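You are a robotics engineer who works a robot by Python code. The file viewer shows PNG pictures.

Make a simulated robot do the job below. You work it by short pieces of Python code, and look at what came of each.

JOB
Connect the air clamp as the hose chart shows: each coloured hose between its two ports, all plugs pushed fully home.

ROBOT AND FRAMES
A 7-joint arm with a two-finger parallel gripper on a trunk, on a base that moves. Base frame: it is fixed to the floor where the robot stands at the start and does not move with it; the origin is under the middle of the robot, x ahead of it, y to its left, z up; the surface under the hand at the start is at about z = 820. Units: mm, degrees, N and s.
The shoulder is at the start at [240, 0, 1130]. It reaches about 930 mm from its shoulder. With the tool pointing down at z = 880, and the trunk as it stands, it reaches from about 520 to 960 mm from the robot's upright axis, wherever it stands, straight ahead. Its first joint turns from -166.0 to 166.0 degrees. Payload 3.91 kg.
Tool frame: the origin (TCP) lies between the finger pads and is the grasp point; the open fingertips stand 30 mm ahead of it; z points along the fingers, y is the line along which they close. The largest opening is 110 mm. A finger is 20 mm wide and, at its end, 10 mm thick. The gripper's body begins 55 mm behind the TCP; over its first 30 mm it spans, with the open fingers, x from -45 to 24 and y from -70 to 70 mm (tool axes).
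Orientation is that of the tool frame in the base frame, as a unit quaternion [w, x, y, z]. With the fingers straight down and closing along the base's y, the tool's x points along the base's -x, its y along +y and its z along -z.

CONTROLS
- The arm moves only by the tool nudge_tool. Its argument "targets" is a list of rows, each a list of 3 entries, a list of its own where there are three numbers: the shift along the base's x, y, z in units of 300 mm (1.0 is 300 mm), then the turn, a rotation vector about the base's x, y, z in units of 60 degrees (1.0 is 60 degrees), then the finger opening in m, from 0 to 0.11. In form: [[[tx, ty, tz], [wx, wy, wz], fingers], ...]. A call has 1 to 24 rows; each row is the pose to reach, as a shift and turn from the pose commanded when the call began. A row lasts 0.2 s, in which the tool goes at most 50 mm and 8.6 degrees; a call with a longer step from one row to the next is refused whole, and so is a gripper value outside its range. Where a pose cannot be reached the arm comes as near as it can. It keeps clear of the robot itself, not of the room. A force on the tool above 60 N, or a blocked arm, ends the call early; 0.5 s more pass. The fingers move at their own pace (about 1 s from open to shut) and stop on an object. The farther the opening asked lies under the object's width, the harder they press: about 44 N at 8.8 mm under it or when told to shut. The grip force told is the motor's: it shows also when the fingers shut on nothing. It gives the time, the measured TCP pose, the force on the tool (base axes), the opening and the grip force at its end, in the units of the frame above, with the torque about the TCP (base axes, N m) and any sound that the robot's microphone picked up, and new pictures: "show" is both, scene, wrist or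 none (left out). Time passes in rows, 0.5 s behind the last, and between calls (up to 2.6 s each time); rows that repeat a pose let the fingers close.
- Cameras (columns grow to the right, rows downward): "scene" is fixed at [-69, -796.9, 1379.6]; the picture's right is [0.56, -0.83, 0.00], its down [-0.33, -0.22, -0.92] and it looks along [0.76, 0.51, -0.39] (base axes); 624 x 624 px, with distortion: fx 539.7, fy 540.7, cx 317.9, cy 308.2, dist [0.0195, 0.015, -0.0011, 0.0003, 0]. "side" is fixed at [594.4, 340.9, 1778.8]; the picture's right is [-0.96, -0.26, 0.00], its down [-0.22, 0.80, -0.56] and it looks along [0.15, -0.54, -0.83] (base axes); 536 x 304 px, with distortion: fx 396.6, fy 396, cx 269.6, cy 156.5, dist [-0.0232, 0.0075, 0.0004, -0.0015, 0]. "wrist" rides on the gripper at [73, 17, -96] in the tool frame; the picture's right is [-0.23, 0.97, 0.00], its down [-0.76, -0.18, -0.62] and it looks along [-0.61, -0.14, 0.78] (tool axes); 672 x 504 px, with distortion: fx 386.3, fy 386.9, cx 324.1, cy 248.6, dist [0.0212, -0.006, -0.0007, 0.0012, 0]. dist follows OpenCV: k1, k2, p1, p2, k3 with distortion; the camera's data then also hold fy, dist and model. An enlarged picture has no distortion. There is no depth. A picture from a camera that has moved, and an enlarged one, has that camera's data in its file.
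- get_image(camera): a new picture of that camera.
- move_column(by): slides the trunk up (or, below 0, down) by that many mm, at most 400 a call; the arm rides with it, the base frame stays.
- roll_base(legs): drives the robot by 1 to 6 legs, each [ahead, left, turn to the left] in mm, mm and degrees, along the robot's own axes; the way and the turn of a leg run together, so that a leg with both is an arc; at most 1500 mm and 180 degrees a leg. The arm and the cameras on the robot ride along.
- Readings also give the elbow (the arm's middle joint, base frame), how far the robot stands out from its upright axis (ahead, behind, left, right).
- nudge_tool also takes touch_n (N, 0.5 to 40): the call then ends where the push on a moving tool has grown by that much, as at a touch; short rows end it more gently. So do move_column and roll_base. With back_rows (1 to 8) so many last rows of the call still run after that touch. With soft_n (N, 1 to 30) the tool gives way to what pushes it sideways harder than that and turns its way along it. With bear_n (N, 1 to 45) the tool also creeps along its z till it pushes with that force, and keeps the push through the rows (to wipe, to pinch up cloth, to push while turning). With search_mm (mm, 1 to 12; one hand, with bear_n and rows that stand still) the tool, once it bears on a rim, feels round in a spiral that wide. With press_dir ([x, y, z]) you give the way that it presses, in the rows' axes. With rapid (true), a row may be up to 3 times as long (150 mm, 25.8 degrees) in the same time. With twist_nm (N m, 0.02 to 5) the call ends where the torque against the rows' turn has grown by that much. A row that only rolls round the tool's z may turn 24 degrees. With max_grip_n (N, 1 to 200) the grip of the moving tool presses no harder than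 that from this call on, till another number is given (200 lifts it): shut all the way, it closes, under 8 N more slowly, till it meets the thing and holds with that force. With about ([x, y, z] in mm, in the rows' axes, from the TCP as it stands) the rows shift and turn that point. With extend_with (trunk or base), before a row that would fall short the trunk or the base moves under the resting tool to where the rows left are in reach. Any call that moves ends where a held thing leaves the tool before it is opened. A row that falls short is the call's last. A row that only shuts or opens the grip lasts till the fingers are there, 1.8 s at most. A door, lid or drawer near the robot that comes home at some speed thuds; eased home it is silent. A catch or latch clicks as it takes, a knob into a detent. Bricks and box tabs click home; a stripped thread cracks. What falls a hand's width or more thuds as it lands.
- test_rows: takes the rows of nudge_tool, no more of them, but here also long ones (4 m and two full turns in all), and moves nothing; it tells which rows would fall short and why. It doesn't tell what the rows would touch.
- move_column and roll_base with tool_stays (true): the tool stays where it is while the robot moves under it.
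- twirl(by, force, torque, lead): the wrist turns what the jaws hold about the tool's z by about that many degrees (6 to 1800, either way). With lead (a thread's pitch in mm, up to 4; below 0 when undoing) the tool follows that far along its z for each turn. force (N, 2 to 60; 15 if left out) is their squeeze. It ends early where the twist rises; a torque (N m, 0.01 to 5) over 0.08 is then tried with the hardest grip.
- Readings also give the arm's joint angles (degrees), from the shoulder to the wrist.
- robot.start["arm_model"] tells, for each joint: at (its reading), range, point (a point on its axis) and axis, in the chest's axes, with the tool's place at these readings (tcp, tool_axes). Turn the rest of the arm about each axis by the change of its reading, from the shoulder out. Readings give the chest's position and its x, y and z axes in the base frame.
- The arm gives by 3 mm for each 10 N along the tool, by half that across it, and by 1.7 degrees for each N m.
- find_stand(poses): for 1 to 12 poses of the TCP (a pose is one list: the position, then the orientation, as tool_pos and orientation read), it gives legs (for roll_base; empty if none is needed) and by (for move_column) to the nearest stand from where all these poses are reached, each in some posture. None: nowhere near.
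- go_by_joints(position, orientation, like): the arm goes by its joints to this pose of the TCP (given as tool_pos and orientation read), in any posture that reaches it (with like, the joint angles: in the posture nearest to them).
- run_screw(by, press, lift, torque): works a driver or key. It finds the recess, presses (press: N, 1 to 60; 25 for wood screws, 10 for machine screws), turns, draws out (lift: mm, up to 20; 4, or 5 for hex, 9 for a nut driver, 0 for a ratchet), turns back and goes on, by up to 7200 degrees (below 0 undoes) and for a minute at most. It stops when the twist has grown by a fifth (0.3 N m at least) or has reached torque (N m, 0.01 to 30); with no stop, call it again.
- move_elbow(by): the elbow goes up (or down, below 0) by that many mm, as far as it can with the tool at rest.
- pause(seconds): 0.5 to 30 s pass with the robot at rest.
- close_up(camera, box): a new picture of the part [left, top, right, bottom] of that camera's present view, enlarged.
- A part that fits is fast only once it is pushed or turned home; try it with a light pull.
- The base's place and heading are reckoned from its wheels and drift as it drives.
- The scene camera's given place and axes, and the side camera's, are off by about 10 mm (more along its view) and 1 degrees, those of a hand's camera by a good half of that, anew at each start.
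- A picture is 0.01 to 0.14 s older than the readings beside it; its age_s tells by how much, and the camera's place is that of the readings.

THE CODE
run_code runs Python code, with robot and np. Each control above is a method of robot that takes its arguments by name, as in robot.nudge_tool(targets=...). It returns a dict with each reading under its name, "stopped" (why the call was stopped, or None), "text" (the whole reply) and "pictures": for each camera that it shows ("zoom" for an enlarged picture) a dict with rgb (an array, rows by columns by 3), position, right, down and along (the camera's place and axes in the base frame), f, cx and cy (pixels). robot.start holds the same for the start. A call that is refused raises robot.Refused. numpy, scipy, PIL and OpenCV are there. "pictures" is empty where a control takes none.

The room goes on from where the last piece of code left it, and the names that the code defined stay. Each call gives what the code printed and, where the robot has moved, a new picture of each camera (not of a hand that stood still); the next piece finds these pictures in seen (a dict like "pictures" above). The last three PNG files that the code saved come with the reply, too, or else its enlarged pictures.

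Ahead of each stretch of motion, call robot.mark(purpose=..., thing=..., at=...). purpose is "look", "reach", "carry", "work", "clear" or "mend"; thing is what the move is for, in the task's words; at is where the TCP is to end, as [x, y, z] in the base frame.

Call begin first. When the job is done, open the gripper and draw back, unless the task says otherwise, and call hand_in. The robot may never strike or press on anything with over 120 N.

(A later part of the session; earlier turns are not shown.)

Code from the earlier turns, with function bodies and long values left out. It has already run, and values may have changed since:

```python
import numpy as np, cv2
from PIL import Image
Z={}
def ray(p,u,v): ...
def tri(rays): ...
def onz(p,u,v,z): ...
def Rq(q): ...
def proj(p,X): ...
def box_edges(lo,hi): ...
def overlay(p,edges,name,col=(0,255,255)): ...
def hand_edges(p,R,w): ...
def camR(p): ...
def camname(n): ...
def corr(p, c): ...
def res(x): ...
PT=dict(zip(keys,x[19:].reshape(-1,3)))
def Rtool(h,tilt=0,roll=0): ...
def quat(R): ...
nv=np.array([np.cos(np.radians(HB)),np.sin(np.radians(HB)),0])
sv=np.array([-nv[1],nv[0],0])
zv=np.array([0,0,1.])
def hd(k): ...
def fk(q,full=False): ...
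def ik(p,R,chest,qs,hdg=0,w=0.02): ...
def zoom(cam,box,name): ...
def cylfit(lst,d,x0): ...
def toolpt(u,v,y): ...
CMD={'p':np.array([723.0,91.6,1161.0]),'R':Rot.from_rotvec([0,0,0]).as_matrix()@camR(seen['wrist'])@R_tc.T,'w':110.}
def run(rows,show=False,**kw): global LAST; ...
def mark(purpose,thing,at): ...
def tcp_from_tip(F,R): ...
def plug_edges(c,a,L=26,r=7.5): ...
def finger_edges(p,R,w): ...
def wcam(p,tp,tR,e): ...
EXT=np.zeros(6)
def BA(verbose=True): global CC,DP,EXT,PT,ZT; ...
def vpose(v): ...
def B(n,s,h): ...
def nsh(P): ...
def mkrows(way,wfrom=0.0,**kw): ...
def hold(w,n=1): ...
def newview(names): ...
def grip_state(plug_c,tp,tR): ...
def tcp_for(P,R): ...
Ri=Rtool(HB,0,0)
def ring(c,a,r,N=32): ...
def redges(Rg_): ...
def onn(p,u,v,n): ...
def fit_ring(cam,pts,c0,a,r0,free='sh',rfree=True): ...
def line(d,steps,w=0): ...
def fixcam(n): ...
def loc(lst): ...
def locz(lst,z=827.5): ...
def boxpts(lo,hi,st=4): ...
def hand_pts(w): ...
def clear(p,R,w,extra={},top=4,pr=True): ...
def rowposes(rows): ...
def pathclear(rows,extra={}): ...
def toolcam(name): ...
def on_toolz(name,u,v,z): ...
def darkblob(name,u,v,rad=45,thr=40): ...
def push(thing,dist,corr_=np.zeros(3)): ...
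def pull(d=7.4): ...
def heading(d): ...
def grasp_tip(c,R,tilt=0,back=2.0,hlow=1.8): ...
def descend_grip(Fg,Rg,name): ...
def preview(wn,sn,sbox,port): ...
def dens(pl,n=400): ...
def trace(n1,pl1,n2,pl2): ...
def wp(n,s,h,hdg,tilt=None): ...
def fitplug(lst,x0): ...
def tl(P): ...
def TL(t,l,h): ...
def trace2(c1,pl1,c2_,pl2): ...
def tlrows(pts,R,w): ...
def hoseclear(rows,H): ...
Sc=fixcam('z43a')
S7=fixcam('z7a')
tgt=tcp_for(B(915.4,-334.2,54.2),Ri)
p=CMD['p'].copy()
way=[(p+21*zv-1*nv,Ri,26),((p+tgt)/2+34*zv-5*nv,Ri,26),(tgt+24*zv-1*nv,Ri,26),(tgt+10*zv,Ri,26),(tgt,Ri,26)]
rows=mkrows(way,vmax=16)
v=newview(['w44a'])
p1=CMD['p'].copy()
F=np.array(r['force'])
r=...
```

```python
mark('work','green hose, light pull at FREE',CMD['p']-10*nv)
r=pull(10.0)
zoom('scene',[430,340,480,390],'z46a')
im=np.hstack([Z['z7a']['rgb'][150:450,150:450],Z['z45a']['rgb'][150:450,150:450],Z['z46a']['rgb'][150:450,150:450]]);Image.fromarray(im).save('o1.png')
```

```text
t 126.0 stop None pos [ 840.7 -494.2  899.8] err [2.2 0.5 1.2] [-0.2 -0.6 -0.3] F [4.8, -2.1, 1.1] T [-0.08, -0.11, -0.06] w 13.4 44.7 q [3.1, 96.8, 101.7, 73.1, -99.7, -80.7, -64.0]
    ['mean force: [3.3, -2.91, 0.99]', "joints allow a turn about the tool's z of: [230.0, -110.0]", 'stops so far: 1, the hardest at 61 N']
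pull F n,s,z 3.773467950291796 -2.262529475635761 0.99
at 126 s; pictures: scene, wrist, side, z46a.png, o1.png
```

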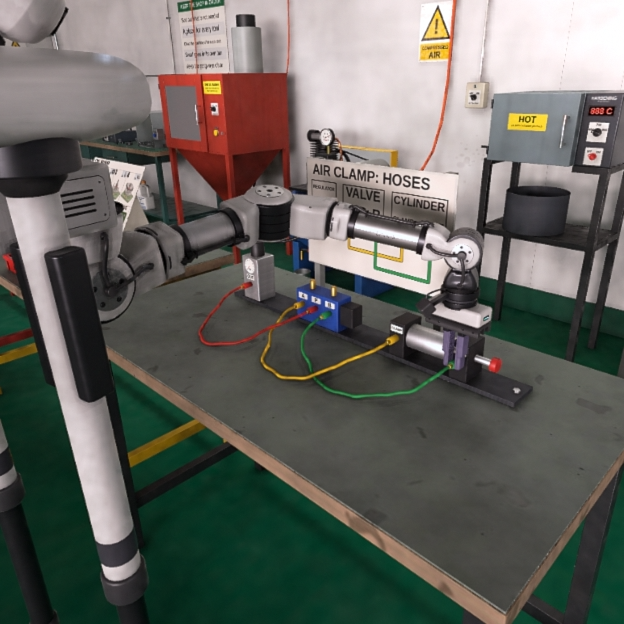

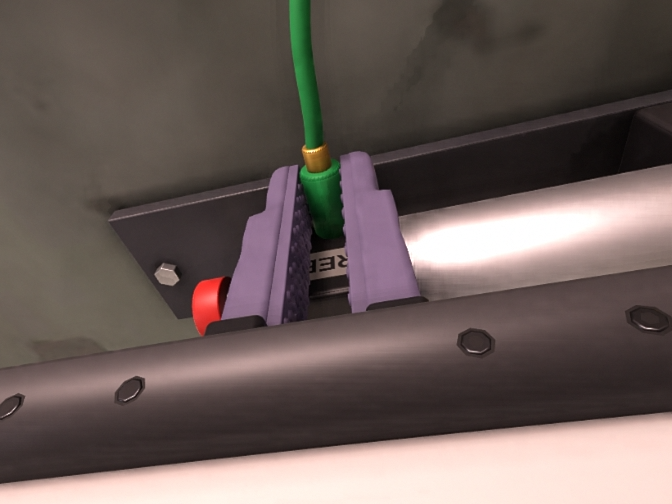

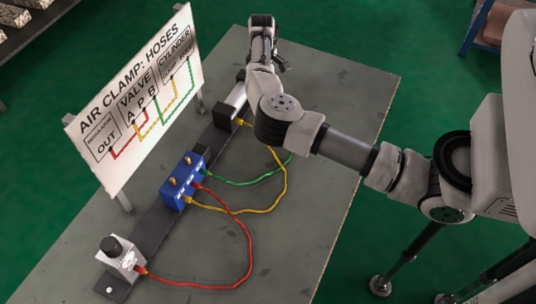

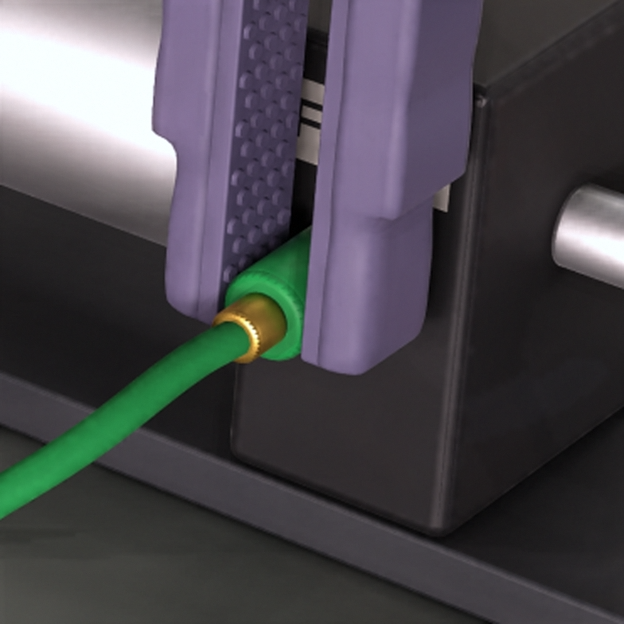

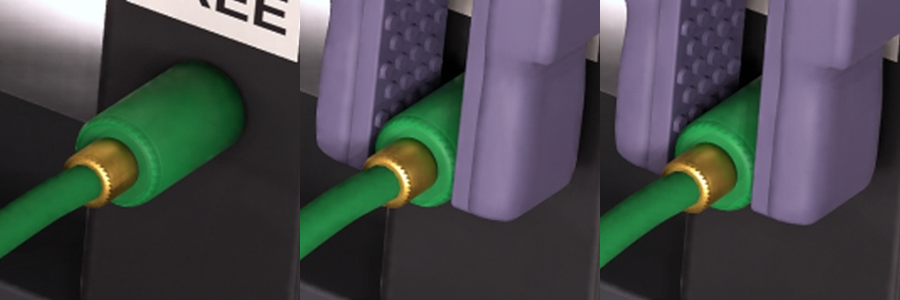

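```python
end=B(770,-270,270)
mark('clear','green hose plug in FREE',end)
r=run(hold(30))
p=CMD['p'].copy()
way=[(p+24*zv-2*nv,Ri,80),(p+60*zv-14*nv,Ri,80),(end,Ri,80)]
rows=mkrows(way,vmax=34)
for i in range(2): rows[i][2]=0.030
t=robot.test_rows(targets=rows)['text'];print(len(rows),t)
r=run(rows)
zoom('scene',[430,340,480,390],'zf1');zoom('scene',[372,316,422,366],'zf2');zoom('scene',[288,288,338,338],'zf3');zoom('scene',[226,262,276,312],'zf4')
im=np.vstack([np.hstack([Z['zf4']['rgb'],Z['zf3']['rgb']]),np.hstack([Z['zf2']['rgb'],Z['zf1']['rgb']])]);Image.fromarray(im).save('o1.png')
zoom('side',[120,245,180,295],'sf1');zoom('side',[170,160,230,215],'sf2');zoom('side',[215,72,295,137],'sf3')
im=np.vstack([Z[k]['rgb'] for k in ('sf1','sf2','sf3')]);Image.fromarray(im).save('o2.png')
zoom('scene',[190,150,540,440],'zf5')
```

```text
t 127.2 stop None pos [ 840.7 -494.3  899.7] err [2.2 0.4 1.1] [-0.2 -0.6 -0.4] F [-1.1, 0.3, 0.7] T [0.03, 0.0, -0.02] w 30.0 0.2 q [3.1, 96.8, 101.7, 73.0, -99.6, -80.7, -63.9]
    ['mean force: [0.25, -0.16, -0.04]', "joints allow a turn about the tool's z of: [230.0, -110.0]", 'stops so far: 1, the hardest at 61 N']
9 every row is in reach
t 129.6 stop None pos [ 708.1 -405.7 1091.2] err [-0.1 -0.4  1.2] [ 0.3 -0.   0. ] F [-0.6, -0.2, -0.1] T [-0.03, -0.02, 0.0] w 80.1 0.0 q [-16.0, 111.7, 79.8, 104.6, -113.7, -94.1, -80.9]
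    ["joints allow a turn about the tool's z of: [260.0, -90.0]", 'stops so far: 1, the hardest at 61 N']
at 130 s; pictures: scene, wrist, side, sf3.png, o2.png, zf5.png
```

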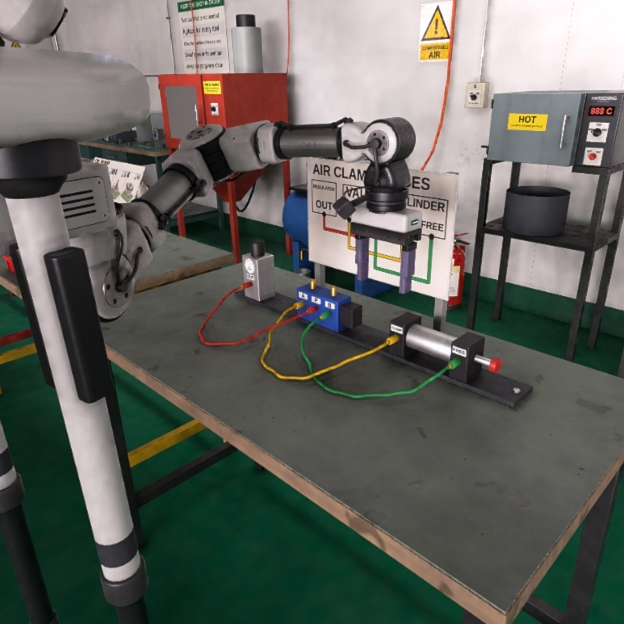

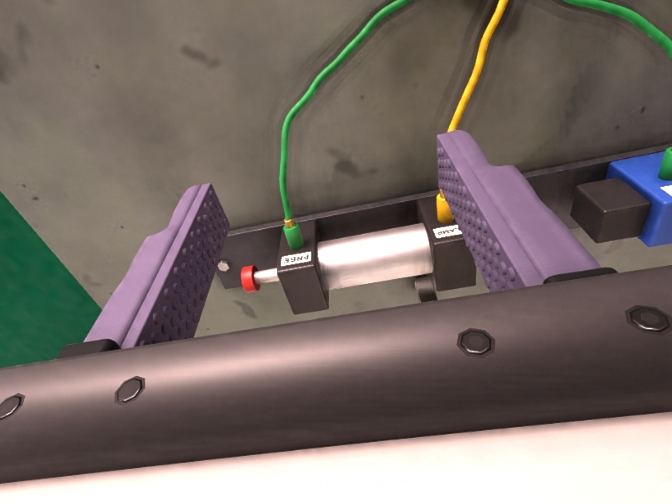

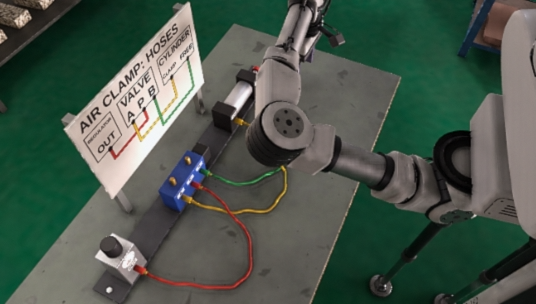

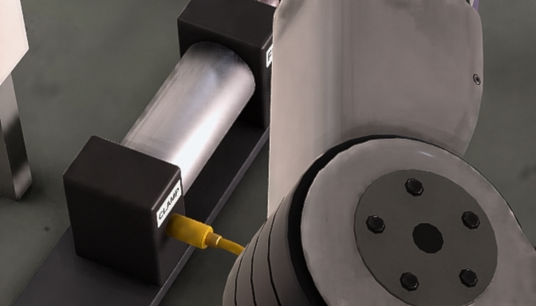

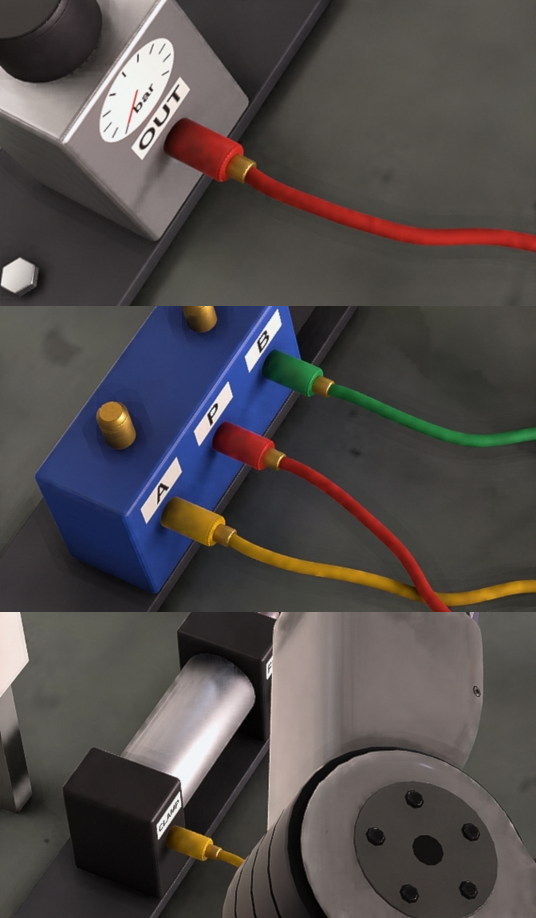

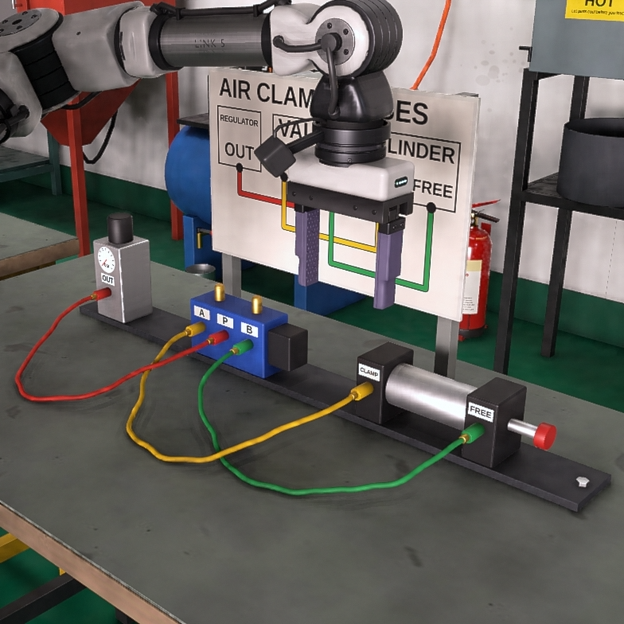

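```python
ims=[]
for nm,ports in (('zf4',['OUT']),('zf3',['A','P','B']),('zf2',['CLAMP']),('zf1',['FREE'])):
    E=[]
    for k in ports: E+=redges(ring(PT[k]-24.6*nv,nv,7.5))+redges(ring(PT[k],nv,7.5))
    overlay(fixcam(nm),E,'tmp');ims.append(np.array(Image.open('tmp.png')))
zoom('wrist',[265,205,330,275],'wf1')
Image.fromarray(np.vstack([np.hstack(ims[:2]),np.hstack(ims[2:])])).save('o1.png')
Image.fromarray(np.hstack([Z['z7a']['rgb'],Z['zf1']['rgb']])).save('o2.png')
```

```text
at 130 s; pictures: wf1.png, o1.png, o2.png
```

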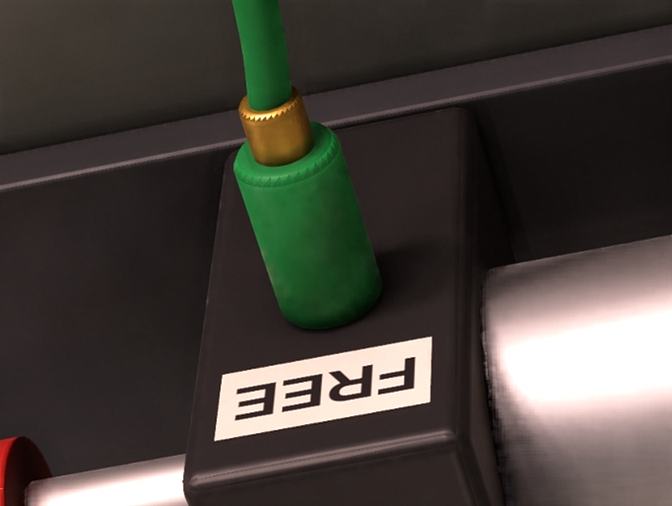

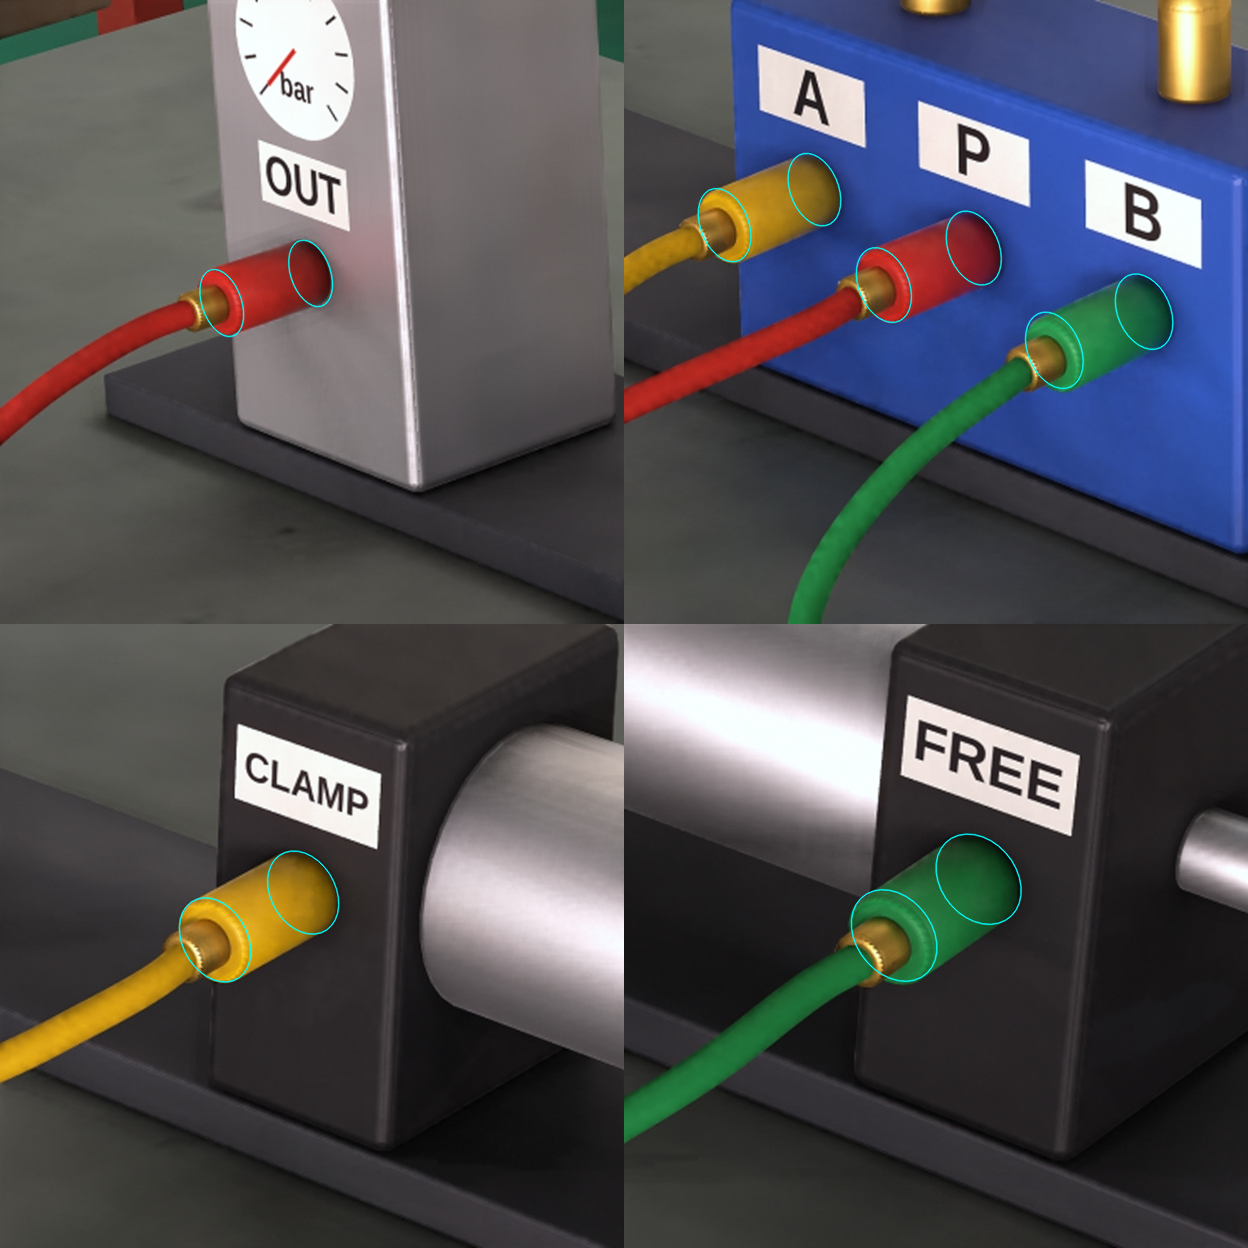

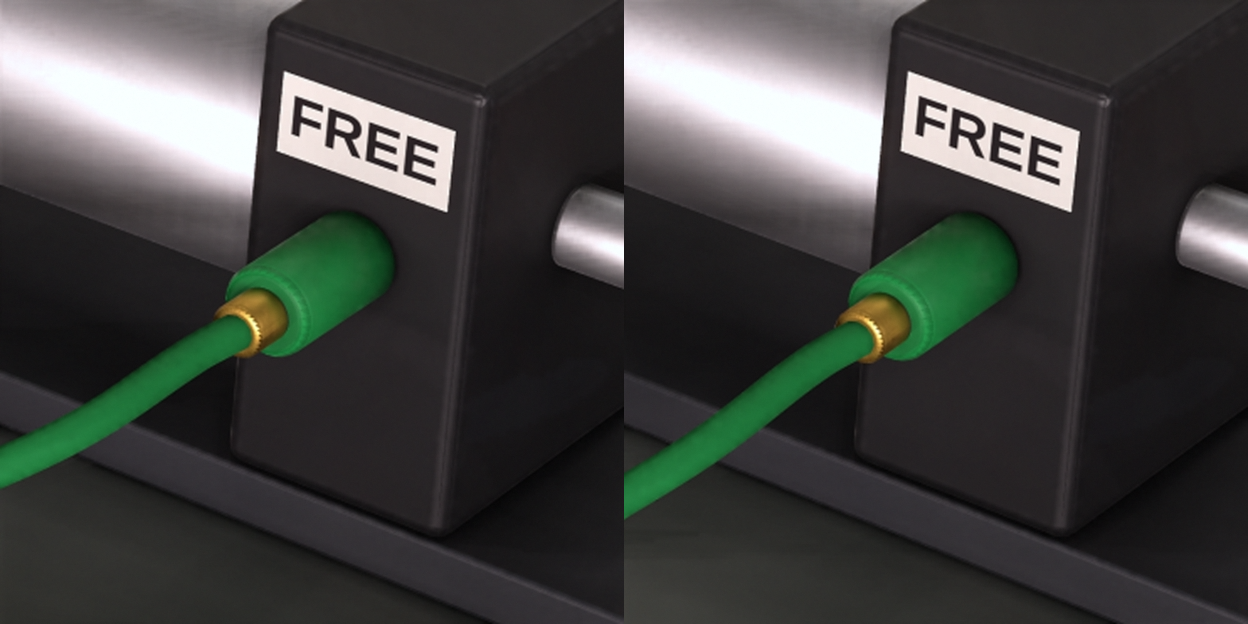

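Request:
hand_in()

```text
Handed in.
```

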